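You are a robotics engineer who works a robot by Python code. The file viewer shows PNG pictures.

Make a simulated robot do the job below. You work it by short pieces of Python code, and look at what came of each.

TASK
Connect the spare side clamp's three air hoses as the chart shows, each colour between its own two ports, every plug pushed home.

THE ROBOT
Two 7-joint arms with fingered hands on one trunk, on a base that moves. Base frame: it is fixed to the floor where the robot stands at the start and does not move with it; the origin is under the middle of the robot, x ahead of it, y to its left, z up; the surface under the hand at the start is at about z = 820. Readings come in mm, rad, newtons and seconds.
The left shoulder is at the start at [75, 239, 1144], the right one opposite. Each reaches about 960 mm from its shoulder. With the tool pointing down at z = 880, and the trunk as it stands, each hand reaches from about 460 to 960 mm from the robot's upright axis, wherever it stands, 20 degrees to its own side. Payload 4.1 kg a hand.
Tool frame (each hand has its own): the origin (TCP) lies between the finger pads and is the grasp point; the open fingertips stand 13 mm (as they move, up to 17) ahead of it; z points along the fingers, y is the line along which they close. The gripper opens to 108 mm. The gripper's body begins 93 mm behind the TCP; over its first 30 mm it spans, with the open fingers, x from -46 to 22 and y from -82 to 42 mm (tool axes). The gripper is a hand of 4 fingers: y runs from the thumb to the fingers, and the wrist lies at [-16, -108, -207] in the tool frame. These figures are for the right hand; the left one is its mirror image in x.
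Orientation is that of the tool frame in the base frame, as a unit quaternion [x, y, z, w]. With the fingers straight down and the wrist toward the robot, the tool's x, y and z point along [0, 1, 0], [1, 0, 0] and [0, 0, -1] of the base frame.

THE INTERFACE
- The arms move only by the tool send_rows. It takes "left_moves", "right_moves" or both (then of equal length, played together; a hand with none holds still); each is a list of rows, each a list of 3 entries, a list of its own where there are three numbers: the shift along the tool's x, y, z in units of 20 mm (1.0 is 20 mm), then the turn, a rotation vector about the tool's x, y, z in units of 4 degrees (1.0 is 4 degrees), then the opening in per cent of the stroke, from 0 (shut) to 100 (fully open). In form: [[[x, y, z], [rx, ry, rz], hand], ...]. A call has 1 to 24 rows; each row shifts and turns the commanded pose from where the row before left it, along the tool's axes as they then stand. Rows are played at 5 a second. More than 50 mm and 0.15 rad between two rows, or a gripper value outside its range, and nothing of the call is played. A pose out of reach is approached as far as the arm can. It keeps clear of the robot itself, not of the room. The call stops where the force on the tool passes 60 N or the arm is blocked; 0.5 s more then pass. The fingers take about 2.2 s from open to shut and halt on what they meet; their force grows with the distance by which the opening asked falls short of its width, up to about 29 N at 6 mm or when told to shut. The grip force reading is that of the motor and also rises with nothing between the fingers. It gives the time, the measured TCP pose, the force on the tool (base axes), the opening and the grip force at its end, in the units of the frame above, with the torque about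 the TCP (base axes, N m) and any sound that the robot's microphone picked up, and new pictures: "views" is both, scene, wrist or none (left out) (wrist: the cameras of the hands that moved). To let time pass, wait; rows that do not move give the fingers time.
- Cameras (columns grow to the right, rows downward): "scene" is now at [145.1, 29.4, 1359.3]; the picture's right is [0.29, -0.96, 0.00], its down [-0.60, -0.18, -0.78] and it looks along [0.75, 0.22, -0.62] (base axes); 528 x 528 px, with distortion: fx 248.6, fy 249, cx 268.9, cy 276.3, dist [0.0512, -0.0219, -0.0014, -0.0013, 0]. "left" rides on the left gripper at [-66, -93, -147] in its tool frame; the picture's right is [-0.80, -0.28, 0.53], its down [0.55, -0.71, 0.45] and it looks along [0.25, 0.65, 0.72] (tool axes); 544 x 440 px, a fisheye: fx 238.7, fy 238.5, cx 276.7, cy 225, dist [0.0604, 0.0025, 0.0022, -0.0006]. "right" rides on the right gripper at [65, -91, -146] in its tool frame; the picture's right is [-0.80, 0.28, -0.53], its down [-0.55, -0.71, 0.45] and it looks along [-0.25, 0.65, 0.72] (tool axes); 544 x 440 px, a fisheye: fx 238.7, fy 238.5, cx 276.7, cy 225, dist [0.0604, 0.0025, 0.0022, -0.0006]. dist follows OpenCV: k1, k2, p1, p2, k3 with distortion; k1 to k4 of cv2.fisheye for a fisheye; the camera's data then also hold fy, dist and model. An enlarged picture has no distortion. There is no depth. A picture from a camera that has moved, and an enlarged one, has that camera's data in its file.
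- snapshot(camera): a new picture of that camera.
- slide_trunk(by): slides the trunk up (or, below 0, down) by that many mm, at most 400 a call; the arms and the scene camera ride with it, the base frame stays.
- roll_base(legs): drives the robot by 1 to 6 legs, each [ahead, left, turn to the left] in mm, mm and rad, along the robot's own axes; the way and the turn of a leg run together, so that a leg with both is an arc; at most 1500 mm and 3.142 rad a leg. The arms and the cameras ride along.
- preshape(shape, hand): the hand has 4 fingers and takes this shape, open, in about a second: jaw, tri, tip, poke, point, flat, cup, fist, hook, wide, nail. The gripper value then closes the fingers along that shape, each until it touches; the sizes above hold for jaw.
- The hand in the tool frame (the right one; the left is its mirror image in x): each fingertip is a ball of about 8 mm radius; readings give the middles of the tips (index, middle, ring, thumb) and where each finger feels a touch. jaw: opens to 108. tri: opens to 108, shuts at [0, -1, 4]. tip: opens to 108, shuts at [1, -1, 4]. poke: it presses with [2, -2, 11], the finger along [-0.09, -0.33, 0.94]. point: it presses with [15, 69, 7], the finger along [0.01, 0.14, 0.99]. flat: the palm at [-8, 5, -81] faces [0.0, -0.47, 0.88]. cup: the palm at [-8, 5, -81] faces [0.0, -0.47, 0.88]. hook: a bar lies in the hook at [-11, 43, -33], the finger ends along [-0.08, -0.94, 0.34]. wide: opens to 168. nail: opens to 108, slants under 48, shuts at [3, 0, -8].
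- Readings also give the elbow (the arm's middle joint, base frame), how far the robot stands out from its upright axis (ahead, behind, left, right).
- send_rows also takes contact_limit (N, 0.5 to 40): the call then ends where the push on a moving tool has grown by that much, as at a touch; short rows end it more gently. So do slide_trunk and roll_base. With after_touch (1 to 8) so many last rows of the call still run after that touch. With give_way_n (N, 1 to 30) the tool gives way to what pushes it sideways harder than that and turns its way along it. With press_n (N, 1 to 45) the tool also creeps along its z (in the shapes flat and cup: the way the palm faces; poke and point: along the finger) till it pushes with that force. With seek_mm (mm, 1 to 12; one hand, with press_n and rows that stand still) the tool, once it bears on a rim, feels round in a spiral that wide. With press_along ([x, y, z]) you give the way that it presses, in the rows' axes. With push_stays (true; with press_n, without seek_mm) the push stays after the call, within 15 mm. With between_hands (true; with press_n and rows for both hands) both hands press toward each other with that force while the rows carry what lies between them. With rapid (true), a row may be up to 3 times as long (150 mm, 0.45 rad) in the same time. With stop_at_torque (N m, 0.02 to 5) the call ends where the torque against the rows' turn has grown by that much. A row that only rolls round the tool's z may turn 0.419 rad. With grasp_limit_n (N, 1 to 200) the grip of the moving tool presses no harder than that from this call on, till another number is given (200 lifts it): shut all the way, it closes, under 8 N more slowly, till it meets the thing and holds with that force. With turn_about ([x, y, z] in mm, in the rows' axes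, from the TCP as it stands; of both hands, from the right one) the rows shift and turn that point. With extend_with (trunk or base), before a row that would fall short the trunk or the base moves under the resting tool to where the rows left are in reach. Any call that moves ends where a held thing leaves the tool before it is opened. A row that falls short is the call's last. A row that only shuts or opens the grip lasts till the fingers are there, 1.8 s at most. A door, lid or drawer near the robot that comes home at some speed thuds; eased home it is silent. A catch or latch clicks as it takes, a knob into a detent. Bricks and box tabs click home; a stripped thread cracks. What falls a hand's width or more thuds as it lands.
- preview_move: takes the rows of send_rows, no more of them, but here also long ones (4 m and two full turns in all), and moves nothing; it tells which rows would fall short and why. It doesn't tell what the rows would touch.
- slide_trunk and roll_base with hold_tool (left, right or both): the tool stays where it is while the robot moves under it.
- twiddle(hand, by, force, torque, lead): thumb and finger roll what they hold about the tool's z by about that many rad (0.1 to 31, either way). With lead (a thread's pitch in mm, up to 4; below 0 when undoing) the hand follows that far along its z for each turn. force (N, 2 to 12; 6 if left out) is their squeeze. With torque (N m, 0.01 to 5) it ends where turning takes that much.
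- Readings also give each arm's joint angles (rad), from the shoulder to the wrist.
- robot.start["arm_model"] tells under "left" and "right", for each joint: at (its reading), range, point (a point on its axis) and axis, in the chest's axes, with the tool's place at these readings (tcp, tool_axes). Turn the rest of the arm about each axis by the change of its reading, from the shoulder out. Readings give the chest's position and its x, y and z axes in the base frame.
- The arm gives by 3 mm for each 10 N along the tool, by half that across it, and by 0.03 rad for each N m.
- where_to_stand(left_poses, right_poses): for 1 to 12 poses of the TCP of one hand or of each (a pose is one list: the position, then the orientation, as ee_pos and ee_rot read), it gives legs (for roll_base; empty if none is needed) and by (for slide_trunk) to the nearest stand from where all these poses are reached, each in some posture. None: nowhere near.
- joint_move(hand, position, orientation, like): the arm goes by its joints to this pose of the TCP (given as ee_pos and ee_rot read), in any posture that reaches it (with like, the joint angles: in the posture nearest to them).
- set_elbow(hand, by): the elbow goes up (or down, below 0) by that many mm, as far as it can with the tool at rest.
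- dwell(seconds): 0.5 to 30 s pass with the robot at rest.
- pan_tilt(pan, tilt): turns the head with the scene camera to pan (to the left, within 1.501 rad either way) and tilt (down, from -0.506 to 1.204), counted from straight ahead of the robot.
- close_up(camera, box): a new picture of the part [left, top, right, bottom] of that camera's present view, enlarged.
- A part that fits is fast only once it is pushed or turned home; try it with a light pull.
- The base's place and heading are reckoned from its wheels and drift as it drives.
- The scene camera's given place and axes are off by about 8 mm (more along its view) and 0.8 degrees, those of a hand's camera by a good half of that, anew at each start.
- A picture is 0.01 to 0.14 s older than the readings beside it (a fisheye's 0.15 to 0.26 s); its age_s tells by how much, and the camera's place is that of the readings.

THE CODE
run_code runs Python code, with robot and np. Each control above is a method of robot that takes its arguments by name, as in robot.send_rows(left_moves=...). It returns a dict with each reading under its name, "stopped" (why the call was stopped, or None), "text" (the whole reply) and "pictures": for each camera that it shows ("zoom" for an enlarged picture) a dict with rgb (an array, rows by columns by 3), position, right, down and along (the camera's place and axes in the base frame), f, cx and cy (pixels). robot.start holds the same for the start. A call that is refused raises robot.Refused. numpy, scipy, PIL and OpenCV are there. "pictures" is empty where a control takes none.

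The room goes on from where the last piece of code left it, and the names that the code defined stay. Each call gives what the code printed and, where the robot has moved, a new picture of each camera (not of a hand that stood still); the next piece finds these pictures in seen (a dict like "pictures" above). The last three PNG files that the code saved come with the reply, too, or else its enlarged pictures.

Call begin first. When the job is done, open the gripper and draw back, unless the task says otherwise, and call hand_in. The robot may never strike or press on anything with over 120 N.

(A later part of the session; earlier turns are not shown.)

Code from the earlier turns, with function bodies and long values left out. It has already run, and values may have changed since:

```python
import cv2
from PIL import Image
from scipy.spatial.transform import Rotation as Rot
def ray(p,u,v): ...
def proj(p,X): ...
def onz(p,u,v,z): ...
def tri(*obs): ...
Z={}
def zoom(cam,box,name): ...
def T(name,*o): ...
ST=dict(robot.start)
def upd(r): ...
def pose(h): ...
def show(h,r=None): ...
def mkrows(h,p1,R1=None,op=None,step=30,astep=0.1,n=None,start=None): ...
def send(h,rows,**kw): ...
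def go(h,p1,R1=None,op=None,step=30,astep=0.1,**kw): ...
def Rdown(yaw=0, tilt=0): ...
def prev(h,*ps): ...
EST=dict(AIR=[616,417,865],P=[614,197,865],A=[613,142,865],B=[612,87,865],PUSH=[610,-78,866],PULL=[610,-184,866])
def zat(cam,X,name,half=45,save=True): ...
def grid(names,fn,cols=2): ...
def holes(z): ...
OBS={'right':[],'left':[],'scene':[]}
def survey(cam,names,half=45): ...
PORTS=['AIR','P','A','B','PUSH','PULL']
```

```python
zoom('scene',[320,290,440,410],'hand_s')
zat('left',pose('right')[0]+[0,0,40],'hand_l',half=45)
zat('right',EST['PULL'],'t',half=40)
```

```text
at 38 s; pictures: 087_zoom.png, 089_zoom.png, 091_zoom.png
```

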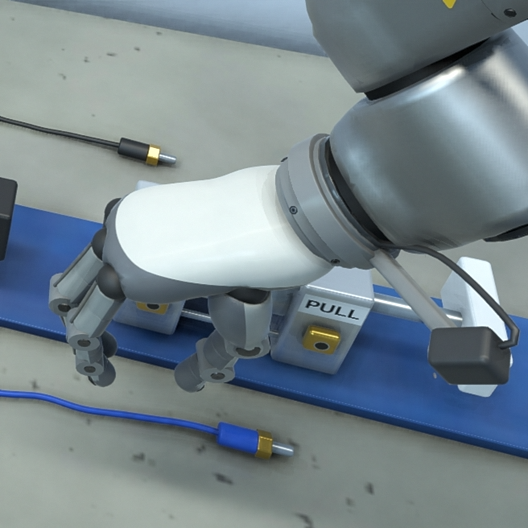

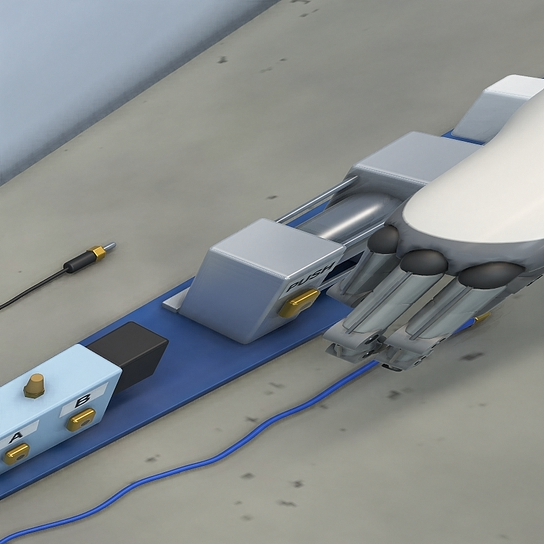

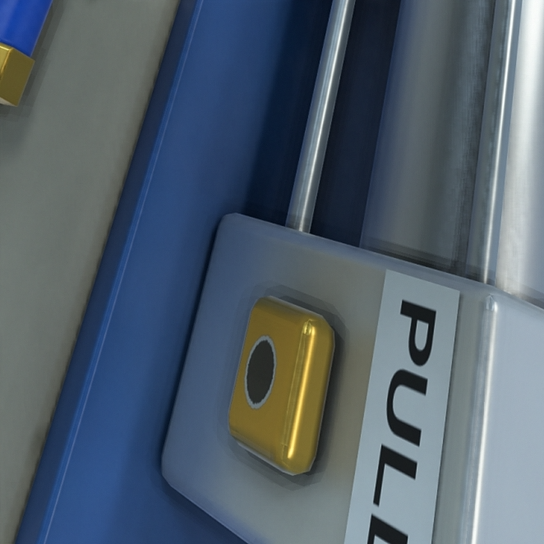

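```python
def holes(z):
    im=z['rgb'].astype(np.float32);r,g,b=im[...,0],im[...,1],im[...,2]
    gold=((r>b*1.45+6)&(g>b*1.25+3)).astype(np.uint8)
    gold=cv2.morphologyEx(gold,cv2.MORPH_OPEN,np.ones((2,2),np.uint8),anchor=(0,0)) if False else gold
    n,lab,st,_=cv2.connectedComponentsWithStats(gold);out=[]
    for i in range(1,n):
        if st[i,4]<200:continue
        m=(lab==i).astype(np.uint8);c=max(cv2.findContours(m,cv2.RETR_EXTERNAL,cv2.CHAIN_APPROX_NONE)[0],key=len)
        hull=np.zeros_like(m);cv2.fillConvexPoly(hull,cv2.convexHull(c),1)
        ins=((hull>0)&(m==0)).astype(np.uint8);ins=cv2.morphologyEx(ins,cv2.MORPH_OPEN,np.ones((5,5),np.uint8))
        for cc in cv2.findContours(ins,cv2.RETR_EXTERNAL,cv2.CHAIN_APPROX_NONE)[0]:
            if len(cc)<20:continue
            a=cv2.contourArea(cc);(x,y),(w,hh),an=cv2.fitEllipse(cc)
            if a>60 and abs(a/(np.pi*w*hh/4)-1)<0.05 and 0<=y<im.shape[0] and 0<=x<im.shape[1] and im[int(y),int(x)].mean()<100: out.append((x,y,w,hh))
    return out
CROPS=[]
def survey(cam,names,half=40):
    p=robot.snapshot(camera=cam)['pictures'][cam];H,W=p['rgb'].shape[:2]
    for n in names:
        X=np.array(EST[n],float)
        if (X-p['position'])@p['along']<0.55*np.linalg.norm(X-p['position']):continue
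        u,v=proj(p,X)
        if not(half<u<W-half and half<v<H-half):continue
        z=zoom(cam,[u-half,v-half,u+half,v+half],'tmp');e=proj(z,X)
        hs=holes(z)
        if not hs: continue
        h=min(hs,key=lambda h:np.hypot(h[0]-e[0],h[1]-e[1]))
        o,d=ray(z,h[0],h[1]);err=np.linalg.norm(np.cross(X-o,d))
        if err<24:
            OBS[cam].append((n,{a:b for a,b in z.items() if a!='rgb'},h[0],h[1],h[2],h[3]));print(n,np.round(h,1),round(err,1),end='; ')
            c=cv2.getRectSubPix(z['rgb'],(120,120),(h[0],h[1])).copy();cv2.circle(c,(60,60),1,(255,0,0),-1);cv2.putText(c,n,(2,12),0,0.4,(255,255,255));CROPS.append(c)
    print()
def sheet(fn='sheet.png'):
    cs=list(CROPS)
    if not cs:return
    while len(cs)%8:cs.append(np.zeros_like(cs[0]))
    Image.fromarray(np.vstack([np.hstack(cs[i:i+8]) for i in range(0,len(cs),8)])).save(fn);CROPS.clear()
OBS['right']=[]
survey('right',PORTS)
for p,yaw in [([530,-90,900],60),([520,-170,900],20),([520,-230,900],0),([530,-130,920],-15),([540,10,930],0),([560,60,1000],10),([540,60,900],50),([540,150,900],90),([560,250,920],90)]:
    r=go('right',p,Rdown(yaw),contact_limit=None) if False else go('right',p,Rdown(yaw));print(pose('right')[0],r['stopped'],r['right_elbow']);upd(robot.dwell(seconds=0.5));survey('right',PORTS)
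sheet()
```

```text
[529.2 -91.5 899.8] None [436.0, -389.0, 1374.5]
P [255.4 306.8  13.7  33.1] 5.9; A [255.3 299.4  16.3  35.8] 5.1; B [248.4 293.2  20.6  40. ] 4.5; PULL [208.5 170.4  28.7  50.5] 12.7; 
[ 519.9 -168.3  899.3] None [375.4, -491.6, 1296.3]
P [327.6 357.2  10.6  28.4] 6.2; A [318.  347.8  13.8  33.4] 5.4; B [307.3 333.7  18.2  37.7] 4.5; PUSH [266.6 292.7  34.3  50.4] 3.7; 
[ 519.6 -231.5  900.2] None [340.9, -522.8, 1291.2]
PUSH [309.7 340.8  28.4  51.1] 6.1; PULL [239.2 293.6  36.6  53.9] 7.9; 
[ 530.3 -129.1  919. ] None [419.2, -426.0, 1252.8]
B [356.4 332.9  16.7  45.8] 5.6; PUSH [293.  302.4  30.9  54.4] 3.2; 
[541.3  10.8 932.5] None [462.7, -325.7, 1252.0]
P [315.8 322.6  20.7  44.8] 4.1; A [296.2 308.8  26.1  49.4] 3.2; B [281.7 291.6  29.5  51.4] 2.7; PULL [210.4 235.7  15.8  36.5] 9.1; 
[560.1  57.6 998.8] None [469.8, -299.4, 1296.1]
P [302.2 306.4  18.3  39.8] 4.7; A [289.5 289.   20.5  42. ] 3.6; B [285.8 273.7  20.9  41.8] 2.4; PUSH [254.1 252.   15.8  36.1] 1.9; PULL [222.9 224.9   9.6  31.5] 6.5; 
[539.8  59.8 900.7] None [459.2, -329.8, 1262.7]
AIR [283.4 333.8  10.5  28. ] 8.1; P [245.6 285.2  24.9  44.9] 5.6; PUSH [212.5 193.6  23.9  49. ] 8.3; 
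[541.8 151.4 900.3] None [439.4, -83.0, 1397.4]
B [236.  162.4  28.2  56.7] 11.4; 
[559.5 247.8 920.5] None [413.4, -26.9, 1376.5]
P [250.9 182.7  24.1  56.9] 10.5;
at 56 s; pictures: scene, right, sheet.png
```

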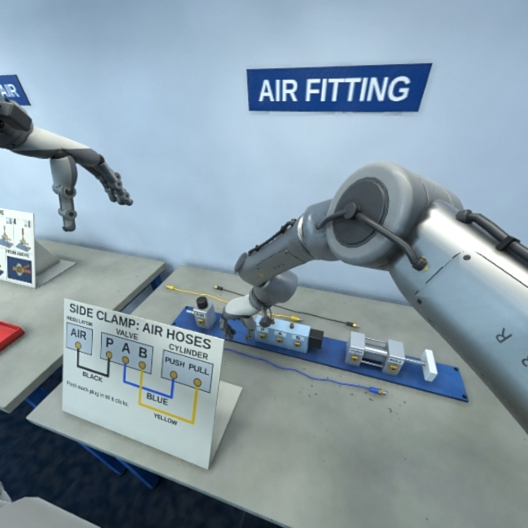

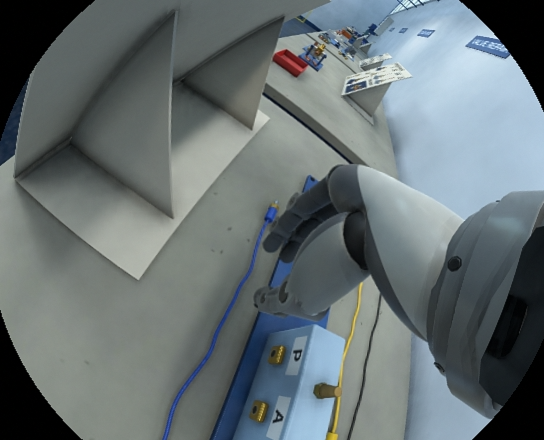

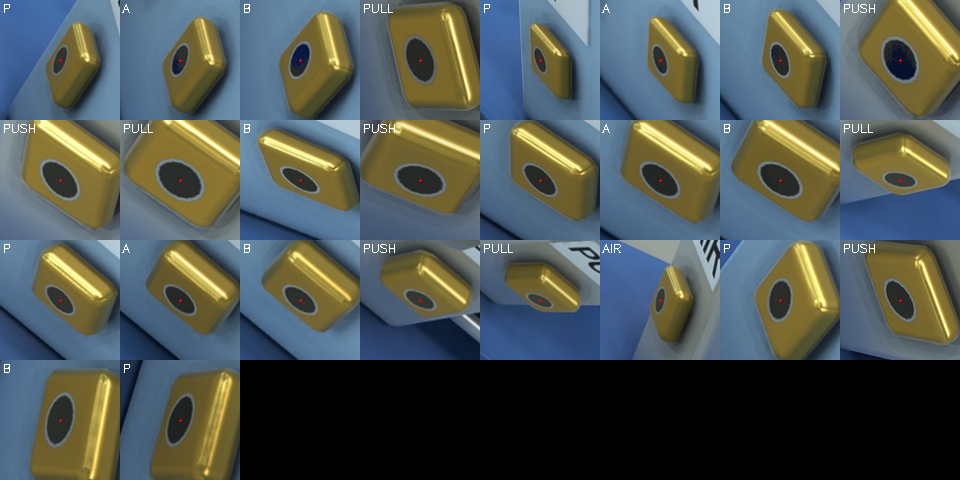

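```python
from scipy.optimize import least_squares
CAL={'right':np.zeros(6),'left':np.zeros(6),'scene':np.zeros(6)}
def corr(p,c):
    M=np.array([p['right'],p['down'],p['along']]).T
    M2=M@Rot.from_rotvec(c[3:]).as_matrix()
    q=dict(p);q['position']=np.array(p['position'])+M@c[:3];q['right'],q['down'],q['along']=M2.T
    return q
def bundle(cams,verbose=True):
    names=[n for n in PORTS if sum(o[0]==n for c in cams for o in OBS[c])>=1]
    def res(x):
        out=[]
        for ci,c in enumerate(cams):
            cc=x[6*ci:6*ci+6]
            for n,p,u,v,*_ in OBS[c]:
                X=x[6*len(cams)+3*names.index(n):][:3];q=corr(p,cc);o,d=ray(q,u,v);w=X-o
                out+=list((w-d*(w@d))/(0.4+np.linalg.norm(w)*0.001))
        for ci,c in enumerate(cams):
            out+=list(x[6*ci:6*ci+3]/6)+list(x[6*ci+3:6*ci+6]/0.012)
        for i,n in enumerate(names): out+=list((x[6*len(cams)+3*i:][:3]-EST[n])/50)
        return np.array(out)
    x0=np.concatenate([CAL[c] for c in cams]+[np.array(EST[n],float) for n in names])
    s=least_squares(res,x0,loss='soft_l1');x=s.x
    sd=np.sqrt(np.diag(np.linalg.inv(s.jac.T@s.jac)))
    for ci,c in enumerate(cams):
        CAL[c]=x[6*ci:6*ci+6].copy();print(c,CAL[c][:3],np.degrees(CAL[c][3:]),'sd',sd[6*ci:6*ci+3],np.degrees(sd[6*ci+3:6*ci+6]))
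    P={n:x[6*len(cams)+3*i:][:3].copy() for i,n in enumerate(names)}
    for i,n in enumerate(names):print(n,P[n],'sd',sd[6*len(cams)+3*i:][:3])
    for c in cams:
        es=[]
        for n,p,u,v,*_ in OBS[c]:
            o,d=ray(corr(p,CAL[c]),u,v);es.append(np.linalg.norm(np.cross(P[n]-o,d)))
        print(c,'resid',np.array(es))
    return P
P=bundle(['right'])
for n,p,u,v,w,h in OBS['right'][:12]:
    print(n,round(h*((P[n]-p['position'])@p['along'])/p['f'],1),end=' ')
```

```text
right [-0.72  4.44 -7.69] [ 0.6  -0.18  0.29] sd [4.19 3.7  5.71] [0.25 0.22 0.12]
AIR [610.66 417.84 861.54] sd [19.5  41.82 20.92]
P [606.75 198.7  863.82] sd [1.13 1.   8.04]
A [606.35 143.52 864.2 ] sd [1.31 1.79 8.04]
B [606.86  89.91 862.79] sd [1.11 0.95 7.98]
PUSH [605.04 -75.89 863.24] sd [1.07 0.7  7.94]
PULL [ 605.88 -176.82  861.29] sd [1.29 0.77 7.99]
right resid [1.12 1.4  1.19 0.41 1.23 0.99 1.09 0.9  1.3  1.06 0.46 0.59 1.15 1.49 0.7  0.89 1.54 1.44 2.57 1.21 1.57 0.   0.5  1.   0.99 0.37]
P 9.6 A 9.0 B 8.9 PULL 10.2 P 11.6 A 11.2 B 10.5 PUSH 8.9 PUSH 10.0 PULL 8.8 B 12.6 PUSH 8.9
at 56 s; pictures: none, as the robot has not moved
```

```python
for n in P:
    if n!='AIR':EST[n]=P[n]
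go('right',[540,100,950],Rdown(70));go('right',[520,-180,900],Rdown(0));upd(robot.dwell(seconds=0.5))
zat('right',[562,-150,828],'b1',half=45)
go('right',[480,-190,860],Rdown(0));upd(robot.dwell(seconds=0.5))
zat('right',[562,-150,828],'b2',half=45)
r=go('right',[480,-190,815],step=5,contact_limit=2);print(r['text'])
go('right',pose('right')[0]+[0,0,40])
```

```text
STOPPED stopped in row 8 (right hand): the force on the tool changed by as much as was asked; the commanded pose now lies on the row's line, as far along as the tool got
clock: 65.0
left_ee_pos: [490.1, 465.1, 1300.6]
left_ee_rot: [0.708, 0.707, -0.001, 0.0]
left_ft_force: [0.3, 0.9, -0.1]
left_moment: [0.05, 0.02, -0.03]
left_opening: 107.5
left_grasp_force: 0.1
left_shape: jaw
left_fingertips: [[-8.8, 60.8, 4.1], [10.3, 60.7, 4.0], [27.7, 61.3, 0.4], [7.3, -60.9, 2.4]]
left_joint angles: [0.237, 1.576, 0.408, 2.208, 1.539, -1.58, 0.702]
left_elbow: [127.6, 618.4, 1314.9]
right_ee_pos: [479.4, -189.9, 832.9]
right_ee_rot: [0.708, 0.706, 0.001, -0.002]
right_ft_force: [-0.5, 0.5, 1.0]
right_moment: [0.02, 0.01, -0.02]
right_opening: 31.2
right_grasp_force: 0.1
right_shape: tri
right_fingertips: [[9.6, 22.8, 4.7], [-8.9, 23.9, 3.6], [-26.2, -8.2, -58.2], [-1.6, -25.1, 2.1]]
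right_joint angles: [1.379, 0.86, -2.016, 2.129, -2.786, 1.136, -1.038]
right_elbow: [423.2, -427.0, 1289.9]
right joints allow a turn about the tool's z of: [5.934, -2.094]
trunk travel left (down, up): [-800.0, 140.0]
robot x, y, heading: [-0.8, 1.7, -0.002]
stands out: [571.0, 289.0, 693.0, 508.0]
chest position: [4.7, 1.0, 1293.0]
chest axes: [[1.0, 0.0, -0.0033], [0.0, 1.0, -0.0011], [0.0033, 0.0011, 1.0]]
head pan, tilt: [0.29, 0.667]
stopped in row 8 (right hand): the force on the tool changed by as much as was asked; the commanded pose now lies on the row's line, as far along as the tool got
at 66 s; pictures: scene, right, 168_zoom.png, 172_zoom.png
```

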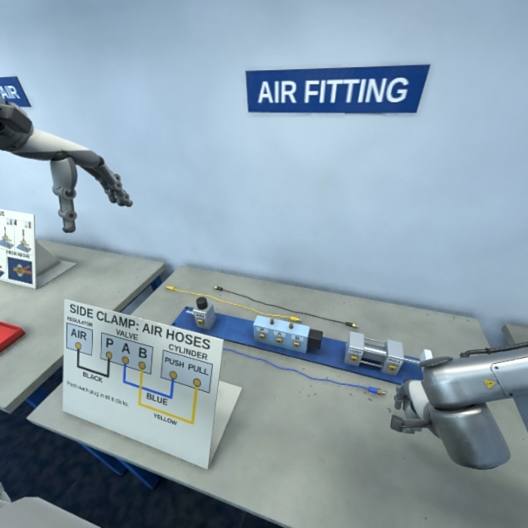

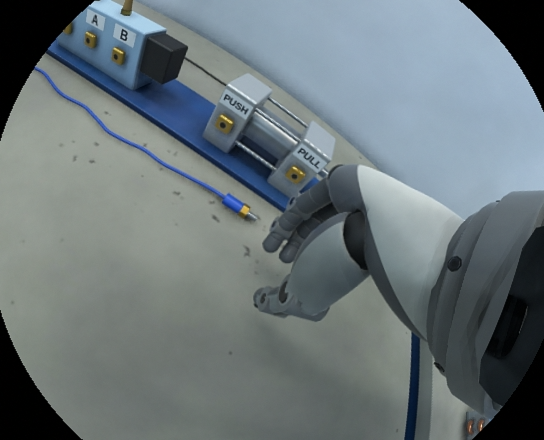

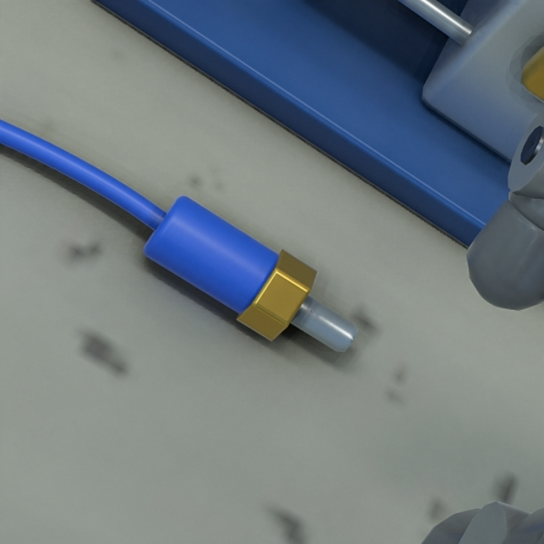

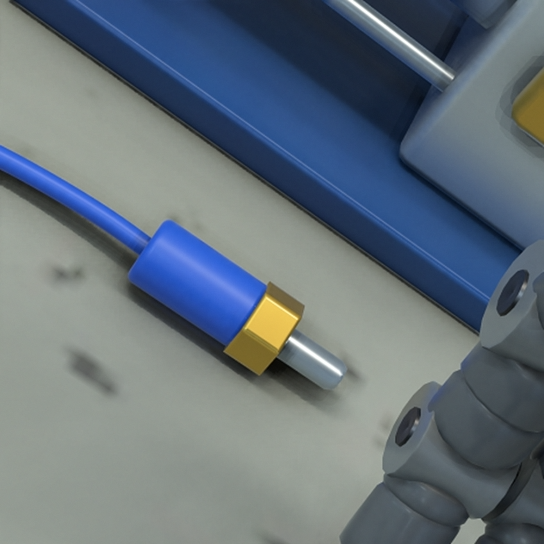

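```python
def C(n):
    z=Z[n];return corr(z,CAL[z['cam']])
def TC(name,*o):
    X,e=tri(*[(C(a),u,v) for a,u,v in o]);print(name,X,e);return X
TC('spot1',('b1',104,352),('b2',92,371),('a_blue',150,321))
TC('spot2',('b1',84,250),('b2',65,273),('a_blue',135,245))
TC('spot3',('b1',195,181),('a_blue',217,179))
TC('tip',('b1',350,339),('b2',339,377),('a_blue',324,296))
TC('rear',('b1',163,226),('b2',147,251),('a_blue',192,226))
TC('hexcorner',('b1',271,342),('b2',260,375),('a_blue',267,301))
TC('hexcorner2',('b1',309,290),('b2',298,320),('a_blue',294,266))
TC('blockcorner',('b1',422,99),('b2',400,155),('a_blue',380,95))
```

```text
spot1 [ 532.06 -128.73  810.39] [0.3  0.16 0.16]
spot2 [ 547.34 -115.49  810.55] [0.49 0.31 0.23]
spot3 [ 572.43 -126.29  813.12] [0.36 0.36]
tip [ 556.4  -167.61  818.57] [0.45 0.31 0.43]
rear [ 556.23 -125.28  818.04] [0.46 0.37 0.36]
hexcorner [ 549.3  -154.58  814.38] [0.28 0.15 0.14]
hexcorner2 [ 557.94 -154.8   823.54] [0.36 0.29 0.33]
blockcorner [ 616.8  -158.07  821.48] [0.13 0.03 0.16]
at 66 s; pictures: none, as the robot has not moved
```

```python
CAMAX={'right':np.array([[-0.80,0.28,-0.53],[-0.55,-0.71,0.45],[-0.25,0.65,0.72]]),'left':np.array([[-0.80,-0.28,0.53],[0.55,-0.71,0.45],[0.25,0.65,0.72]])}
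old=CAL['right'].copy()
CAL['right'][:3]+=CAMAX['right']@np.array([0,0,-9.7]);print(CAL['right'])
for n in PORTS:
    if n!='AIR':EST[n]=P[n]+[0,0,9.7]
z=zat('right',pose('right')[0],'f',half=60)
im=z['rgb'].copy();p,R=pose('right')
for c,col in((np.zeros(6),(255,0,0)),(old,(255,255,0)),(CAL['right'],(0,255,0))):
    q=corr(z,c)
    for t in ST['right_fingertips']:
        X=p+R.apply(t);u,v=proj(q,X);rad=8*q['f']/((X-q['position'])@q['along'])
        cv2.circle(im,(int(u),int(v)),int(rad),col,1)
Image.fromarray(im).resize((900,900)).save('f.png')
```

```text
[  4.42   0.08 -14.68   0.01  -0.     0.01]
at 66 s; pictures: f.png
```

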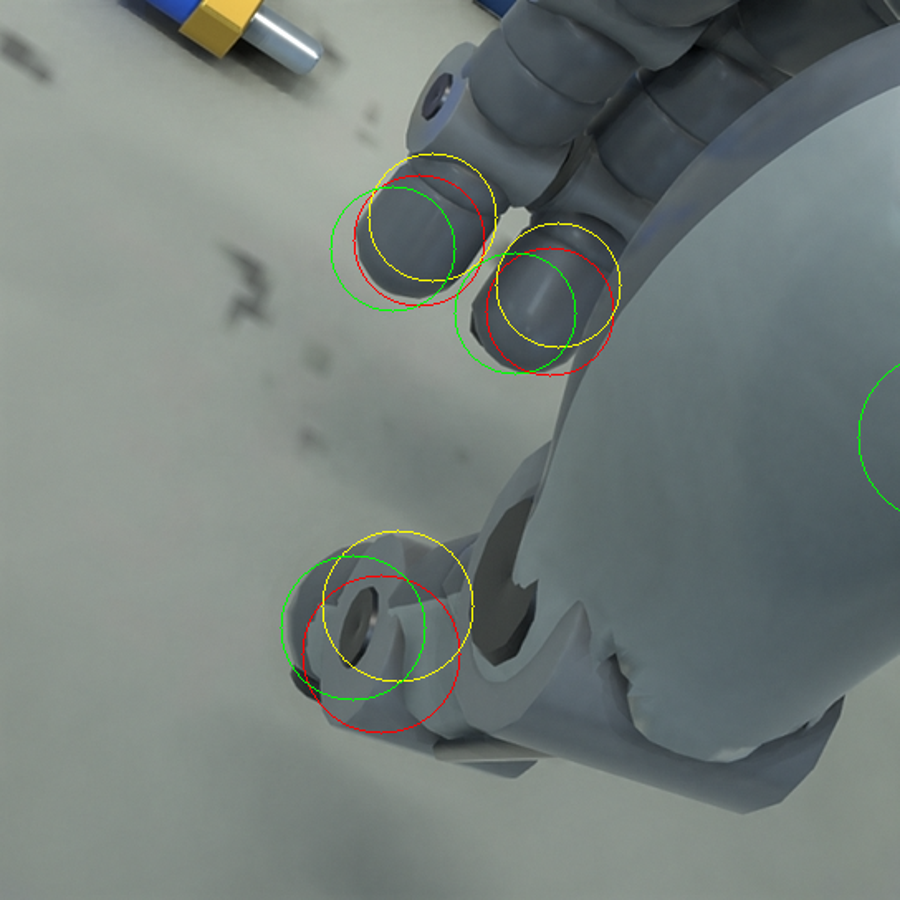

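```python
def corr(p,c):
    M=np.array([p['right'],p['down'],p['along']]).T
    M2=M@Rot.from_rotvec(c[3:6]).as_matrix()
    q=dict(p);q['position']=np.array(p['position'])+M@c[:3];q['right'],q['down'],q['along']=M2.T
    if len(c)>6:
        q['f']=p['f']*(1+c[6])
        if 'fy' in p:q['fy']=p['fy']*(1+c[6])
    return q
def slim(z):return {a:b for a,b in z.items() if a!='rgb'}
FE={}  # extra features: name -> dict(obs=[(cam,pic,u,v)], z=None)
def addf(name,obs,z=None):
    FE.setdefault(name,dict(obs=[],z=z))['obs']+=[(Z[a]['cam'],slim(Z[a]),u,v) for a,u,v in obs]
addf('spot1',[('b1',104,352),('b2',92,371),('a_blue',150,321)],820.2)
addf('spot2',[('b1',84,250),('b2',65,273),('a_blue',135,245)],820.2)
addf('hc1',[('b1',271,342),('b2',260,375),('a_blue',267,301)])
addf('hc2',[('b1',309,290),('b2',298,320),('a_blue',294,266)])
addf('bc',[('b1',422,99),('b2',400,155),('a_blue',380,95)])
p,R=pose('right');ft=ST['right_fingertips'];k=544/900
KN=[('right',slim(Z['f']),418*k,236*k,p+R.apply(ft[0])),('right',slim(Z['f']),535*k,310*k,p+R.apply(ft[1])),('right',slim(Z['f']),355*k,612*k,p+R.apply(ft[3]))]
def bundle2(cams,fs=0.01,kn=1.5):
    obs=[(c,p,u,v,n) for c in cams for n,p,u,v,*_ in OBS[c]]+[(c,p,u,v,n) for n,f in FE.items() for c,p,u,v in f['obs'] if c in cams]
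    names=sorted(set(o[4] for o in obs));nc=7*len(cams)
    X0=[np.array(EST[n],float) if n in EST else tri(*[(p,u,v) for c,p,u,v,m in obs if m==n])[0] for n in names]
    def parts(x):
        out=[]
        for c,p,u,v,n in obs:
            o,d=ray(corr(p,x[7*cams.index(c):][:7]),u,v);w=x[nc+3*names.index(n):][:3]-o;out.append((w-d*(w@d),np.linalg.norm(w)))
        return out
    def res(x):
        out=[]
        for e,L in parts(x):out+=list(e/(0.3+L*0.001))
        for c,p,u,v,X in KN:
            if c in cams:
                o,d=ray(corr(p,x[7*cams.index(c):][:7]),u,v);w=X-o;out+=list((w-d*(w@d))/kn)
        for ci,c in enumerate(cams):
            out+=list(x[7*ci:7*ci+3]/6)+list(x[7*ci+3:7*ci+6]/0.012)+[x[7*ci+6]/fs]
        for i,n in enumerate(names):
            out+=list((x[nc+3*i:][:3]-X0[i])/100)
            if n in FE and FE[n]['z'] is not None:out.append((x[nc+3*i+2]-FE[n]['z'])/0.5)
        return np.array(out)
    x0=np.concatenate([np.r_[CAL[c],0][:7] for c in cams]+X0)
    s=least_squares(res,x0,loss='soft_l1',x_scale='jac');x=s.x
    sd=np.sqrt(np.diag(np.linalg.inv(s.jac.T@s.jac)))
    for ci,c in enumerate(cams):
        CAL[c]=x[7*ci:][:7].copy();print(c,CAL[c][:3],np.degrees(CAL[c][3:6]),'f%',round(CAL[c][6]*100,2),'sd',sd[7*ci:][:3],np.degrees(sd[7*ci+3:][:3]),round(sd[7*ci+6]*100,2))
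    P={n:x[nc+3*i:][:3].copy() for i,n in enumerate(names)}
    for i,n in enumerate(names):
        if n in PORTS:print(n,P[n],'sd',sd[nc+3*i:][:3])
    pr=parts(x)
    for c in cams:print(c,'resid',np.array([np.linalg.norm(e) for (e,L),o in zip(pr,obs) if o[0]==c]).round(1))
    print('cost',s.cost)
    return P
P=bundle2(['right'],fs=0.0001);P=bundle2(['right'],fs=0.03)
```

```text
right [  3.55   1.13 -13.81] [ 0.66 -0.18  0.31] f% -0.0 sd [0.97 0.88 1.11] [0.18 0.16 0.09] 0.01
A [606.1  143.67 872.58] sd [1.22 1.71 2.21]
AIR [611.8  420.71 868.73] sd [38.8  83.45 39.47]
B [606.61  89.95 871.15] sd [1.04 0.81 1.98]
P [606.41 198.5  872.35] sd [0.97 0.85 2.04]
PULL [ 605.87 -176.89  869.31] sd [1.1  0.74 1.65]
PUSH [604.91 -75.79 871.48] sd [0.93 0.6  1.65]
right resid [1.1 1.5 1.3 0.5 1.4 1.  1.2 0.9 1.3 1.1 0.4 0.6 1.3 1.4 0.7 0.8 1.3 1.5 2.5 1.2 1.5 0.  0.6 0.9 0.8 0.3 0.3 0.6 0.2 0.5 0.6 0.2 0.3 0.2 0.2 0.3 0.2
 0.4 0.1 0.  0.1]
cost 35.462036514000424
right [  3.54   1.16 -13.67] [ 0.66 -0.18  0.31] f% -0.06 sd [1.   0.95 2.34] [0.19 0.16 0.09] 0.94
A [606.06 143.67 872.61] sd [1.34 1.7  2.25]
AIR [611.75 420.76 868.78] sd [38.79 83.47 39.45]
B [606.59  89.95 871.16] sd [1.12 0.82 1.99]
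P [606.36 198.49 872.4 ] sd [1.21 0.88 2.18]
PULL [ 605.84 -176.88  869.33] sd [1.24 0.75 1.69]
PUSH [604.89 -75.78 871.49] sd [0.98 0.63 1.65]
right resid [1.1 1.5 1.3 0.5 1.4 1.  1.2 0.9 1.3 1.1 0.4 0.6 1.3 1.4 0.7 0.8 1.3 1.5 2.5 1.2 1.5 0.  0.6 0.9 0.9 0.2 0.3 0.6 0.2 0.5 0.6 0.2 0.3 0.2 0.2 0.3 0.2
 0.4 0.1 0.  0.1]
cost 35.45981940943057
at 66 s; pictures: none, as the robot has not moved
```

```python
for n in PORTS:
    if n!='AIR':EST[n]=P[n]
def fine(h,p1,R1,tol=0.7,n=3,**kw):
    for i in range(n):
        p,R=pose(h)
        if np.linalg.norm(p-p1)<tol and (R.inv()*R1).magnitude()<0.006:break
        r=go(h,p1,R1,**kw)
        if r['stopped']:break
tip=TC('tip',('b1',350,339),('b2',339,377),('a_blue',324,296));rear=TC('rear',('b1',163,226),('b2',147,251),('a_blue',192,226))
go('right',[520,-139,875],Rdown(0),op=28)
fine('right',np.array([554,-138.5,865]),Rdown(0));show('right')
r=go('right',[554,-138.5,840],Rdown(0),step=5,contact_limit=3);show('right');print(r['right_fingertips'])
zat('right',[556,-140,828],'g1',half=50);zat('left',[556,-140,850],'g2',half=40);zat('scene',[556,-140,850],'g3',half=44)
```

```text
tip [ 556.39 -167.55  826.6 ] [0.46 0.27 0.39]
rear [ 556.21 -125.17  826.09] [0.46 0.34 0.34]
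right p [ 553.8 -140.1  863.7] axes [[0.006, 1.0, 0.004], [1.0, -0.006, 0.001], [0.001, 0.004, -1.0]] F [0.5, -0.1, 0.2] M [0.0, -0.01, 0.01] open 29.8 gf 0.1 elbow [444.7, -388.0, 1316.0] stop None
right p [ 554.2 -137.8  841.9] axes [[0.006, 1.0, -0.007], [1.0, -0.006, 0.004], [0.004, -0.007, -1.0]] F [0.0, 0.0, -0.1] M [0.0, 0.02, -0.01] open 29.8 gf 0.1 elbow [446.7, -381.2, 1297.7] stop None
[[9.6, 22.8, 4.7], [-9.2, 22.9, 3.8], [-26.2, -8.2, -58.2], [-1.3, -24.5, 3.1]]
at 71 s; pictures: scene, right, 184_zoom.png, 186_zoom.png, 188_zoom.png
```

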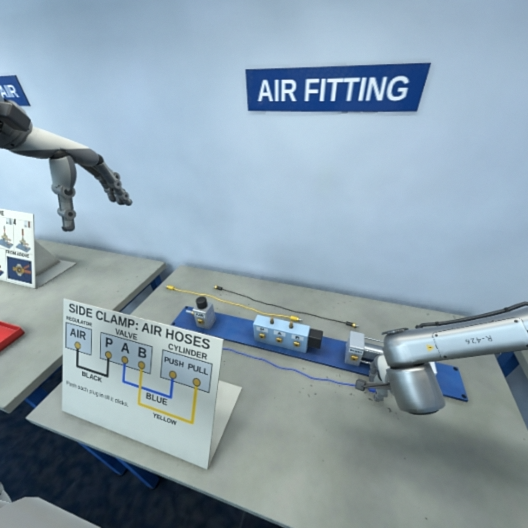

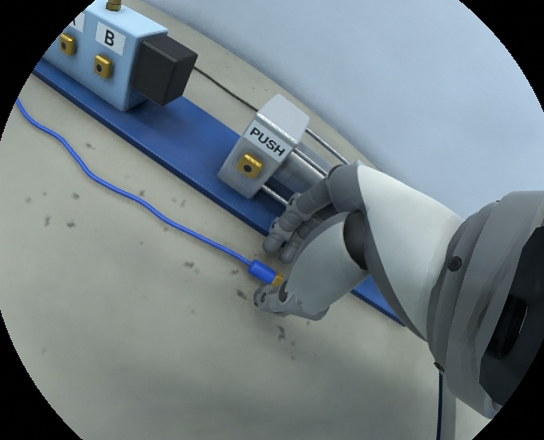

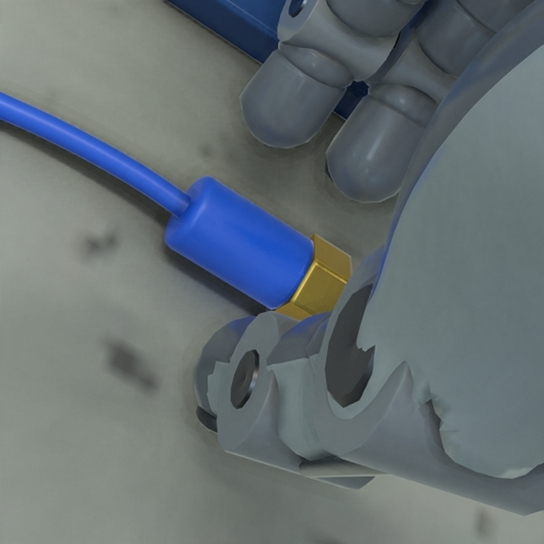

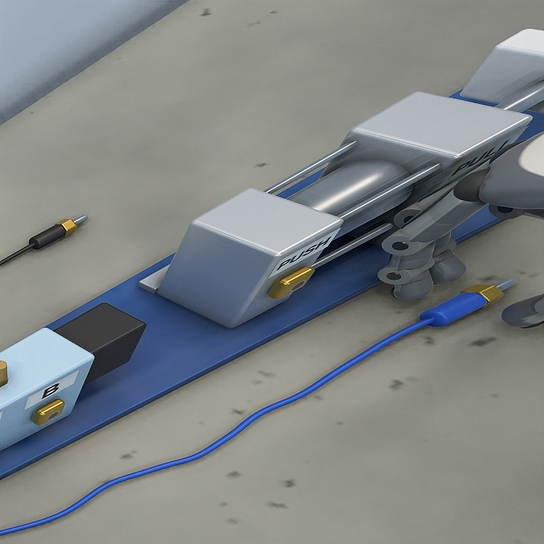

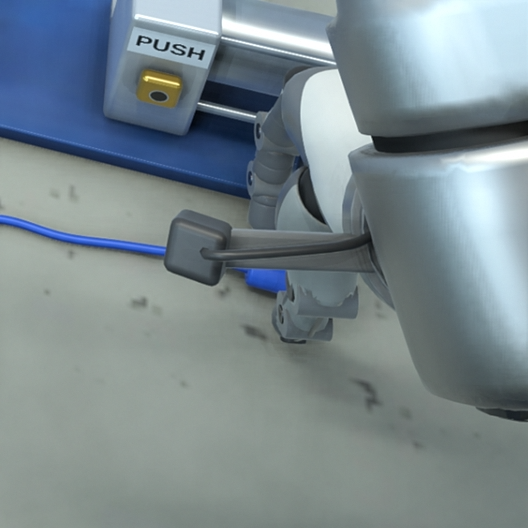

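```python
p,R=pose('right')
r=go('right',[p[0]+1,p[1],828],R,step=3,contact_limit=2);show('right')
r=send('right',[[[0,0,0],[0,0,0],18],[[0,0,0],[0,0,0],0],[[0,0,0],[0,0,0],0],[[0,0,0],[0,0,0],0]]);print(r['text'])
zat('right',[556,-140,828],'g1',half=50)
p,R=pose('right')
r=go('right',p+[-10,0,30],R,step=8);show('right');print(r['right_fingertips'])
zat('right',pose('right')[0],'g2',half=50);zat('left',pose('right')[0],'g3',half=40)
```

```text
STOPPED stopped in row 5 (right hand): the force on the tool changed by as much as was asked; the commanded pose now lies on the row's line, as far along as the tool got
right p [ 554.9 -139.3  834.8] axes [[0.006, 1.0, -0.007], [1.0, -0.006, 0.004], [0.004, -0.007, -1.0]] F [0.1, -0.2, -0.2] M [-0.02, -0.04, 0.01] open 29.9 gf 0.1 elbow [448.1, -381.4, 1291.3] stop stopped in row 5 (right hand): the force on the tool changed by as much as was asked; the commanded pose now lies on the row's line, as far along as the tool got
clock: 74.0
left_ee_pos: [489.8, 465.3, 1300.5]
left_ee_rot: [0.708, 0.707, -0.001, 0.0]
left_ft_force: [0.0, 0.0, 0.1]
left_mean force: [-0.04, -0.02, 0.07]
left_moment: [0.0, 0.0, -0.04]
left_opening: 107.5
left_grasp_force: 0.1
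left_shape: jaw
left_fingertips: [[-8.8, 60.8, 4.1], [10.3, 60.7, 4.0], [27.7, 61.3, 0.4], [7.3, -60.9, 2.4]]
left_joint angles: [0.243, 1.581, 0.407, 2.206, 1.545, -1.581, 0.702]
left_elbow: [127.6, 618.4, 1314.9]
right_ee_pos: [556.7, -139.1, 834.7]
right_ee_rot: [0.709, 0.705, 0.0, 0.005]
right_ft_force: [0.4, -0.6, 3.0]
right_mean force: [0.02, -0.2, 1.11]
right_moment: [-0.01, 0.01, -0.01]
right_opening: 15.2
right_grasp_force: 5.0
right_shape: tri
right_fingertips: [[9.2, 14.5, 3.0], [-9.7, 12.1, 2.9], [-26.9, -6.2, -67.7], [0.7, -11.0, 1.6]]
right_touch: [[9.0, 8.0, 5.7], [-8.7, 7.6, 4.8], -, [0.1, -5.0, 4.6]]
right_joint angles: [1.438, 0.731, -1.96, 1.883, -2.611, 1.028, -1.148]
right_elbow: [446.4, -381.5, 1288.7]
right joints allow a turn about the tool's z of: [5.411, -2.269]
trunk travel left (down, up): [-798.0, 142.0]
robot x, y, heading: [-0.8, 1.7, -0.002]
stands out: [613.0, 289.0, 693.0, 456.0]
chest position: [5.0, 1.0, 1291.1]
chest axes: [[1.0, 0.0, -0.0032], [0.0, 1.0, -0.0015], [0.0032, 0.0015, 1.0]]
head pan, tilt: [0.29, 0.667]
STOPPED stopped in row 4 (right hand): the held thing left the tool; the commanded pose is now the measured one
right p [ 552.8 -138.3  845.5] axes [[0.006, 1.0, -0.007], [1.0, -0.006, 0.004], [0.004, -0.007, -1.0]] F [-0.6, -0.1, -0.2] M [-0.01, 0.02, 0.01] open 1.1 gf 0.0 elbow [446.5, -381.7, 1299.9] stop stopped in row 4 (right hand): the held thing left the tool; the commanded pose is now the measured one
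[[10.1, 9.9, 5.0], [-10.1, 8.5, 3.7], [-27.0, -8.5, -59.8], [2.3, -10.0, 3.0]]
at 75 s; pictures: scene, right, 193_zoom.png, 196_zoom.png, 198_zoom.png
```

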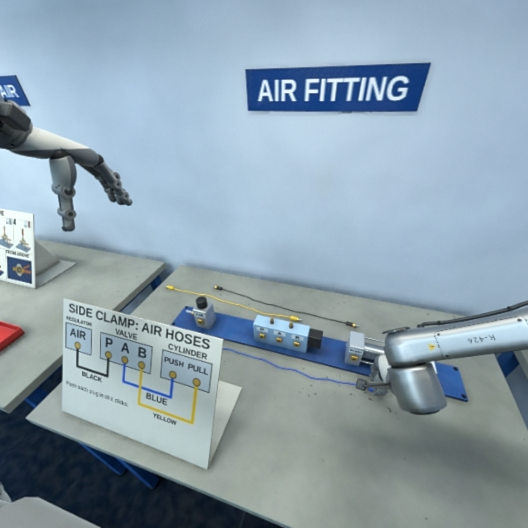

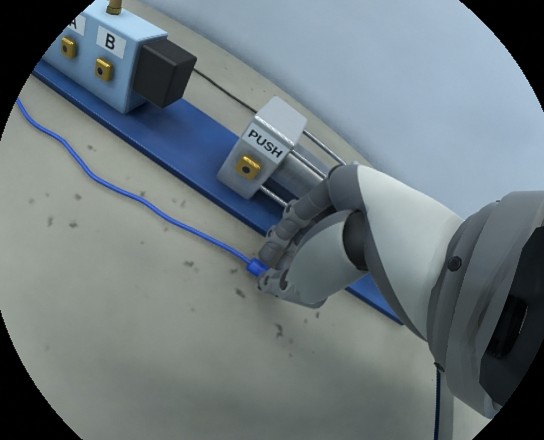

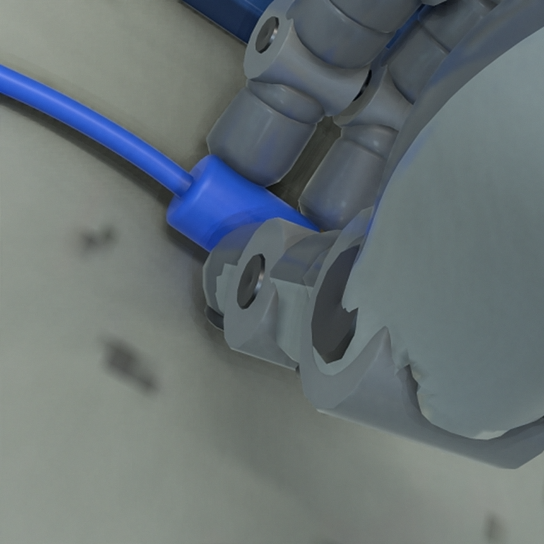

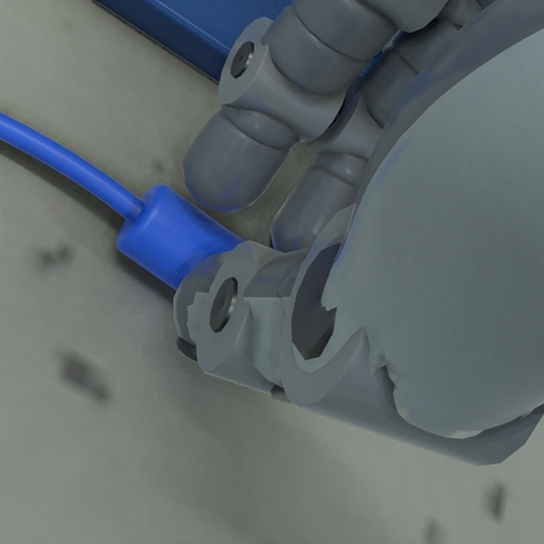

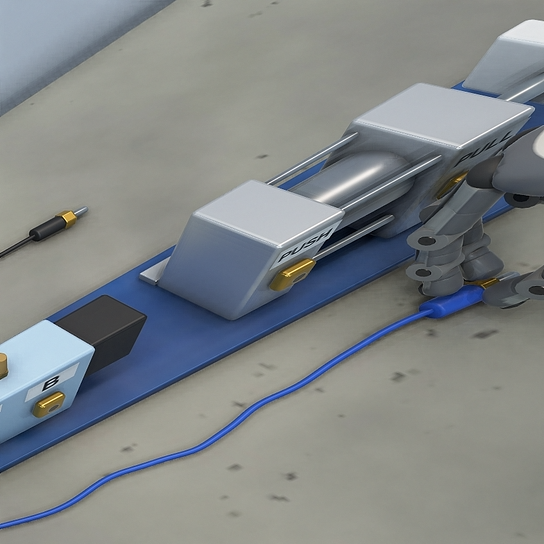

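```python
send('right',[[[0,0,0],[0,0,0],26]])
upd(robot.dwell(seconds=0.5))
z=zat('right',[556,-140,828],'g1',half=50);show('right');print(ST['right_fingertips'])
def mark(name,pts,fn=None,scale=1):
    z=Z[name];q=C(name);im=z['rgb'].copy()
    for X in pts:
        u,v=proj(q,X);cv2.circle(im,(int(round(u)),int(round(v))),3,(255,0,0),1)
    Image.fromarray(im).save(fn or name+'_m.png')
mark('g1',[tip,rear])
```

```text
right p [ 552.3 -137.8  845.6] axes [[0.006, 1.0, -0.007], [1.0, -0.006, 0.004], [0.004, -0.007, -1.0]] F [0.2, 0.5, -0.1] M [-0.01, 0.0, 0.01] open 26.5 gf 0.0 elbow [446.5, -381.7, 1299.9] stop None
[[9.9, 20.7, 3.8], [-9.1, 20.8, 4.2], [-27.0, -8.5, -59.8], [-1.3, -22.3, 3.2]]
at 77 s; pictures: scene, right, g1_m.png
```

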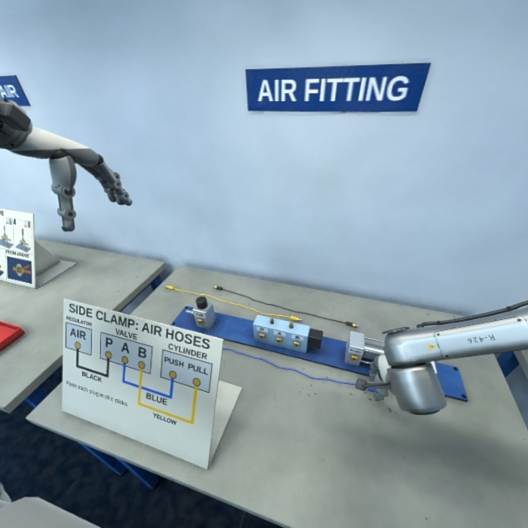

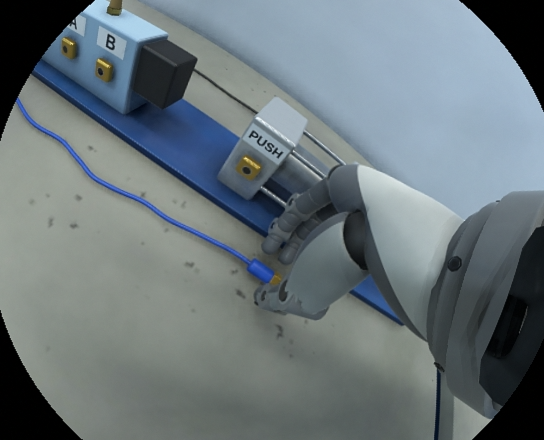

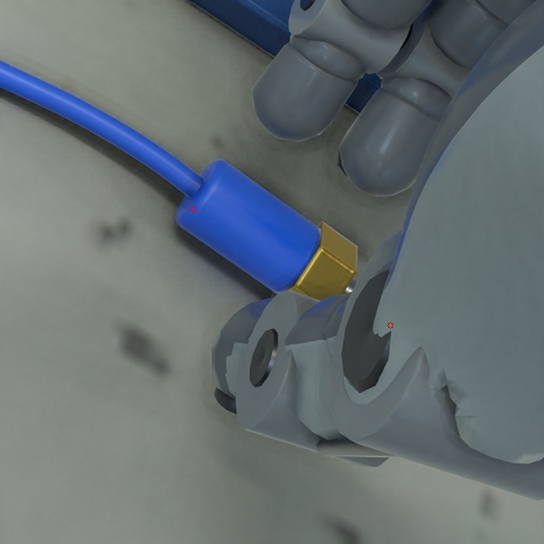

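```python
print(proj(C('g1'),rear),proj(C('g1'),tip),onz(C('g1'),197,192,827))
r=go('right',[555.5,-138.5,836],Rdown(0),step=4);show('right')
r=send('right',[[[0,0,0],[0,0,0],26]]*6,press_n=5);show('right');print(r['right_fingertips'],r.get('right_touch'),r.get('right_mean force'))
r=send('right',[[[0,0,0],[0,0,0],0]]*5,press_n=5);show('right');print(r['right_fingertips'],r.get('right_touch'),r.get('right_mean force'))
print(r['text'][-400:])
zat('right',[556,-140,828],'g1',half=50)
```

```text
[192.78 209.22] [389.64 325.48] [ 558.96 -124.38  827.  ]
right p [ 555.5 -140.9  837.3] axes [[0.006, 1.0, 0.003], [1.0, -0.006, -0.0], [0.0, 0.003, -1.0]] F [0.4, 0.1, 0.7] M [-0.03, 0.02, -0.03] open 26.5 gf 0.0 elbow [445.6, -381.4, 1297.1] stop None
right p [ 554.2 -140.   831.9] axes [[0.004, 1.0, 0.004], [1.0, -0.004, -0.004], [-0.004, 0.004, -1.0]] F [-0.9, 0.7, 5.2] M [-0.01, 0.15, 0.01] open 27.4 gf 0.0 elbow [447.4, -380.1, 1291.8] stop None
[[9.9, 20.7, 3.8], [-9.1, 20.8, 4.2], [-27.0, -8.5, -59.8], [-1.3, -22.3, 3.2]] [None, None, None, [1.7, -25.8, 12.3]] [-0.18, -0.13, 2.56]
right p [ 555.5 -139.4  833.8] axes [[0.003, 1.0, 0.001], [1.0, -0.003, 0.001], [0.001, 0.001, -1.0]] F [0.2, -0.1, 6.0] M [-0.02, -0.03, -0.01] open 6.1 gf 29.4 elbow [447.4, -380.1, 1291.8] stop None
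[[7.9, 10.4, 4.4], [-10.2, 9.5, 4.4], [-26.8, -3.6, -71.2], [0.0, -12.8, 3.2]] [[7.9, 6.1, 4.4], [-9.1, 4.7, 5.8], None, [0.8, -7.7, 4.4]] [-0.25, 0.38, 4.98]
881, -2.615, 1.018, -1.154]
right_elbow: [447.4, -380.1, 1291.8]
right joints allow a turn about the tool's z of: [5.411, -2.269]
trunk travel left (down, up): [-798.0, 142.0]
robot x, y, heading: [-0.8, 1.7, -0.002]
stands out: [609.0, 289.0, 693.0, 459.0]
chest position: [3.9, 1.4, 1292.0]
chest axes: [[1.0, 0.0, -0.0029], [0.0, 1.0, -0.0016], [0.0029, 0.0016, 1.0]]
head pan, tilt: [0.29, 0.667]
at 82 s; pictures: scene, right, 209_zoom.png
```

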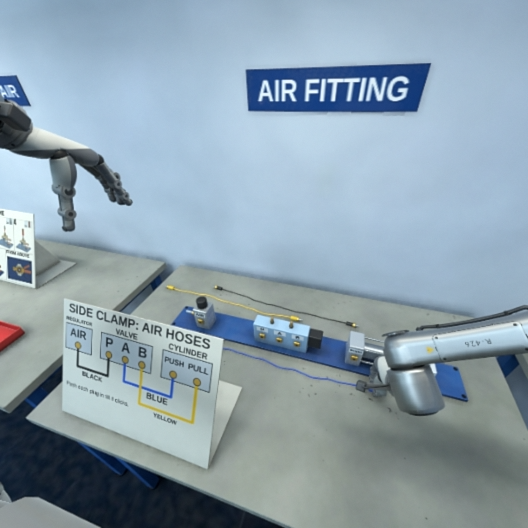

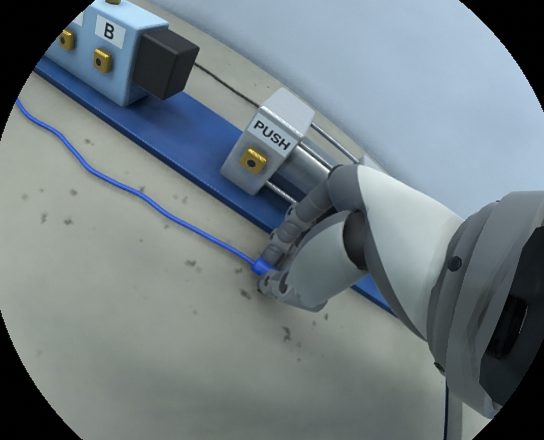

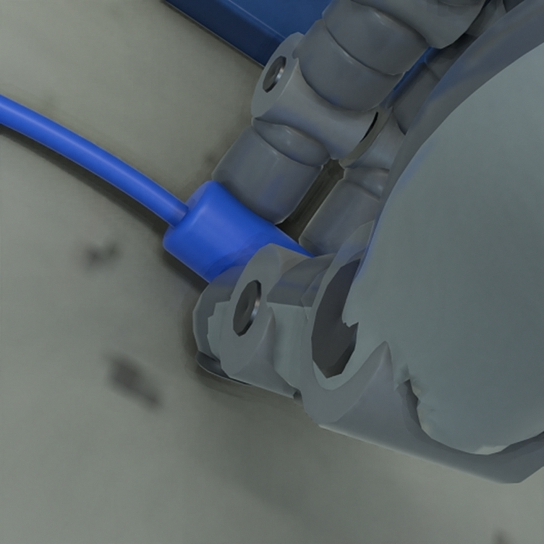

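```python
p,R=pose('right')
r=go('right',p+[0,0,20],R,step=5);show('right');print(r['right_fingertips'],r.get('right_touch'))
if not r['stopped']:
    r=go('right',p+[-30,0,45],R,step=10);show('right');print(r['right_fingertips'],r.get('right_touch'))
zat('right',pose('right')[0],'g2',half=50);zat('left',pose('right')[0],'g3',half=40)
```

```text
right p [ 555.2 -138.9  852.1] axes [[0.006, 1.0, 0.001], [1.0, -0.006, -0.001], [-0.001, 0.001, -1.0]] F [1.3, 0.2, -0.1] M [-0.02, 0.0, 0.02] open 5.5 gf 29.2 elbow [444.9, -382.7, 1303.0] stop None
[[10.7, 9.4, 4.2], [-9.6, 9.1, 4.2], [-26.8, -3.6, -71.2], [0.0, -12.8, 3.2]] [[11.7, 5.4, 5.5], [-8.6, 5.3, 5.7], None, [0.1, -8.4, 5.1]]
right p [ 526.2 -140.6  877.5] axes [[-0.003, 1.0, -0.0], [1.0, 0.003, 0.003], [0.003, 0.0, -1.0]] F [-0.1, 0.1, 0.1] M [0.0, -0.03, 0.01] open 5.5 gf 29.4 elbow [441.1, -395.2, 1323.6] stop None
[[10.7, 9.4, 4.2], [-9.6, 9.1, 4.2], [-26.8, -3.6, -71.2], [0.0, -12.8, 3.2]] [[10.4, 4.4, 4.7], [-8.6, 5.3, 6.3], None, [-0.8, -8.3, 5.3]]
at 84 s; pictures: scene, right, 214_zoom.png, 216_zoom.png
```

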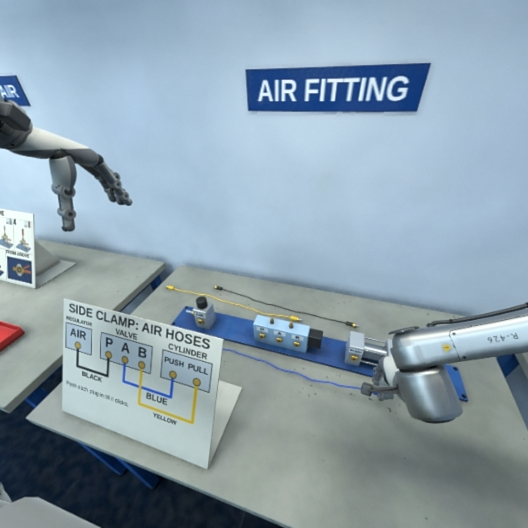

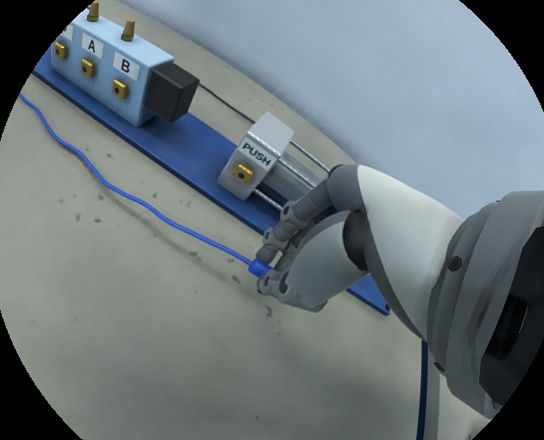

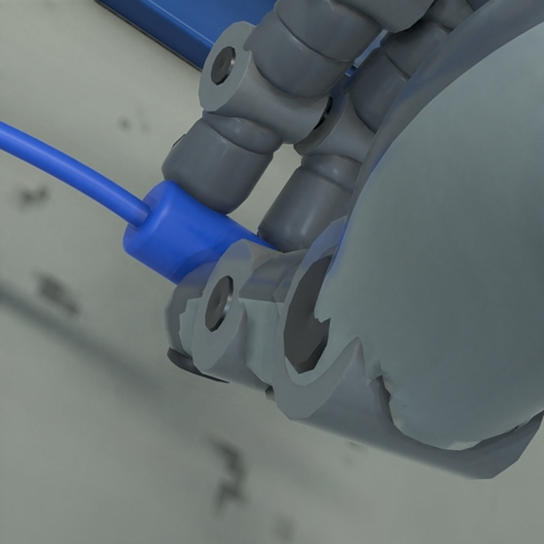

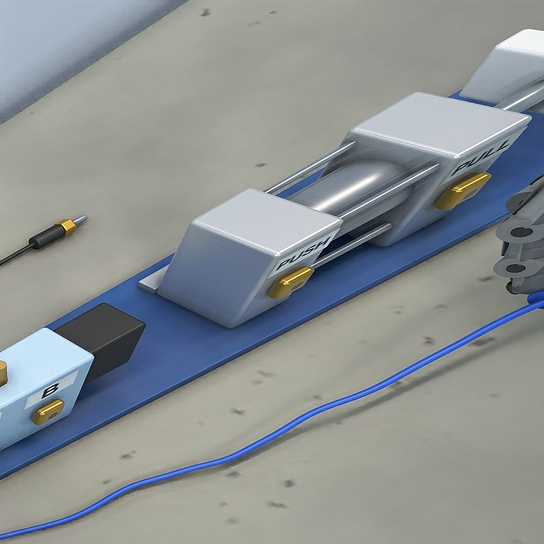

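```python
r=go('right',[450,-450,880],Rdown(-10),step=15);show('right');print(r['right_fingertips'],r.get('right_touch'))
r=upd(robot.pan_tilt(pan=-0.1,tilt=0.95))
```

```text
right p [ 448.8 -451.3  879.7] axes [[0.173, 0.985, 0.003], [0.985, -0.173, -0.003], [-0.003, 0.003, -1.0]] F [0.6, 0.8, -0.4] M [0.03, -0.01, -0.01] open 5.5 gf 28.6 elbow [211.7, -595.7, 1362.3] stop None
[[9.4, 8.8, 3.6], [-9.6, 9.1, 4.2], [-26.8, -3.6, -71.2], [0.0, -12.8, 3.2]] [[9.1, 4.5, 5.3], [-8.8, 4.1, 6.4], None, [-0.6, -7.5, 4.6]]
at 91 s; pictures: scene, right
```

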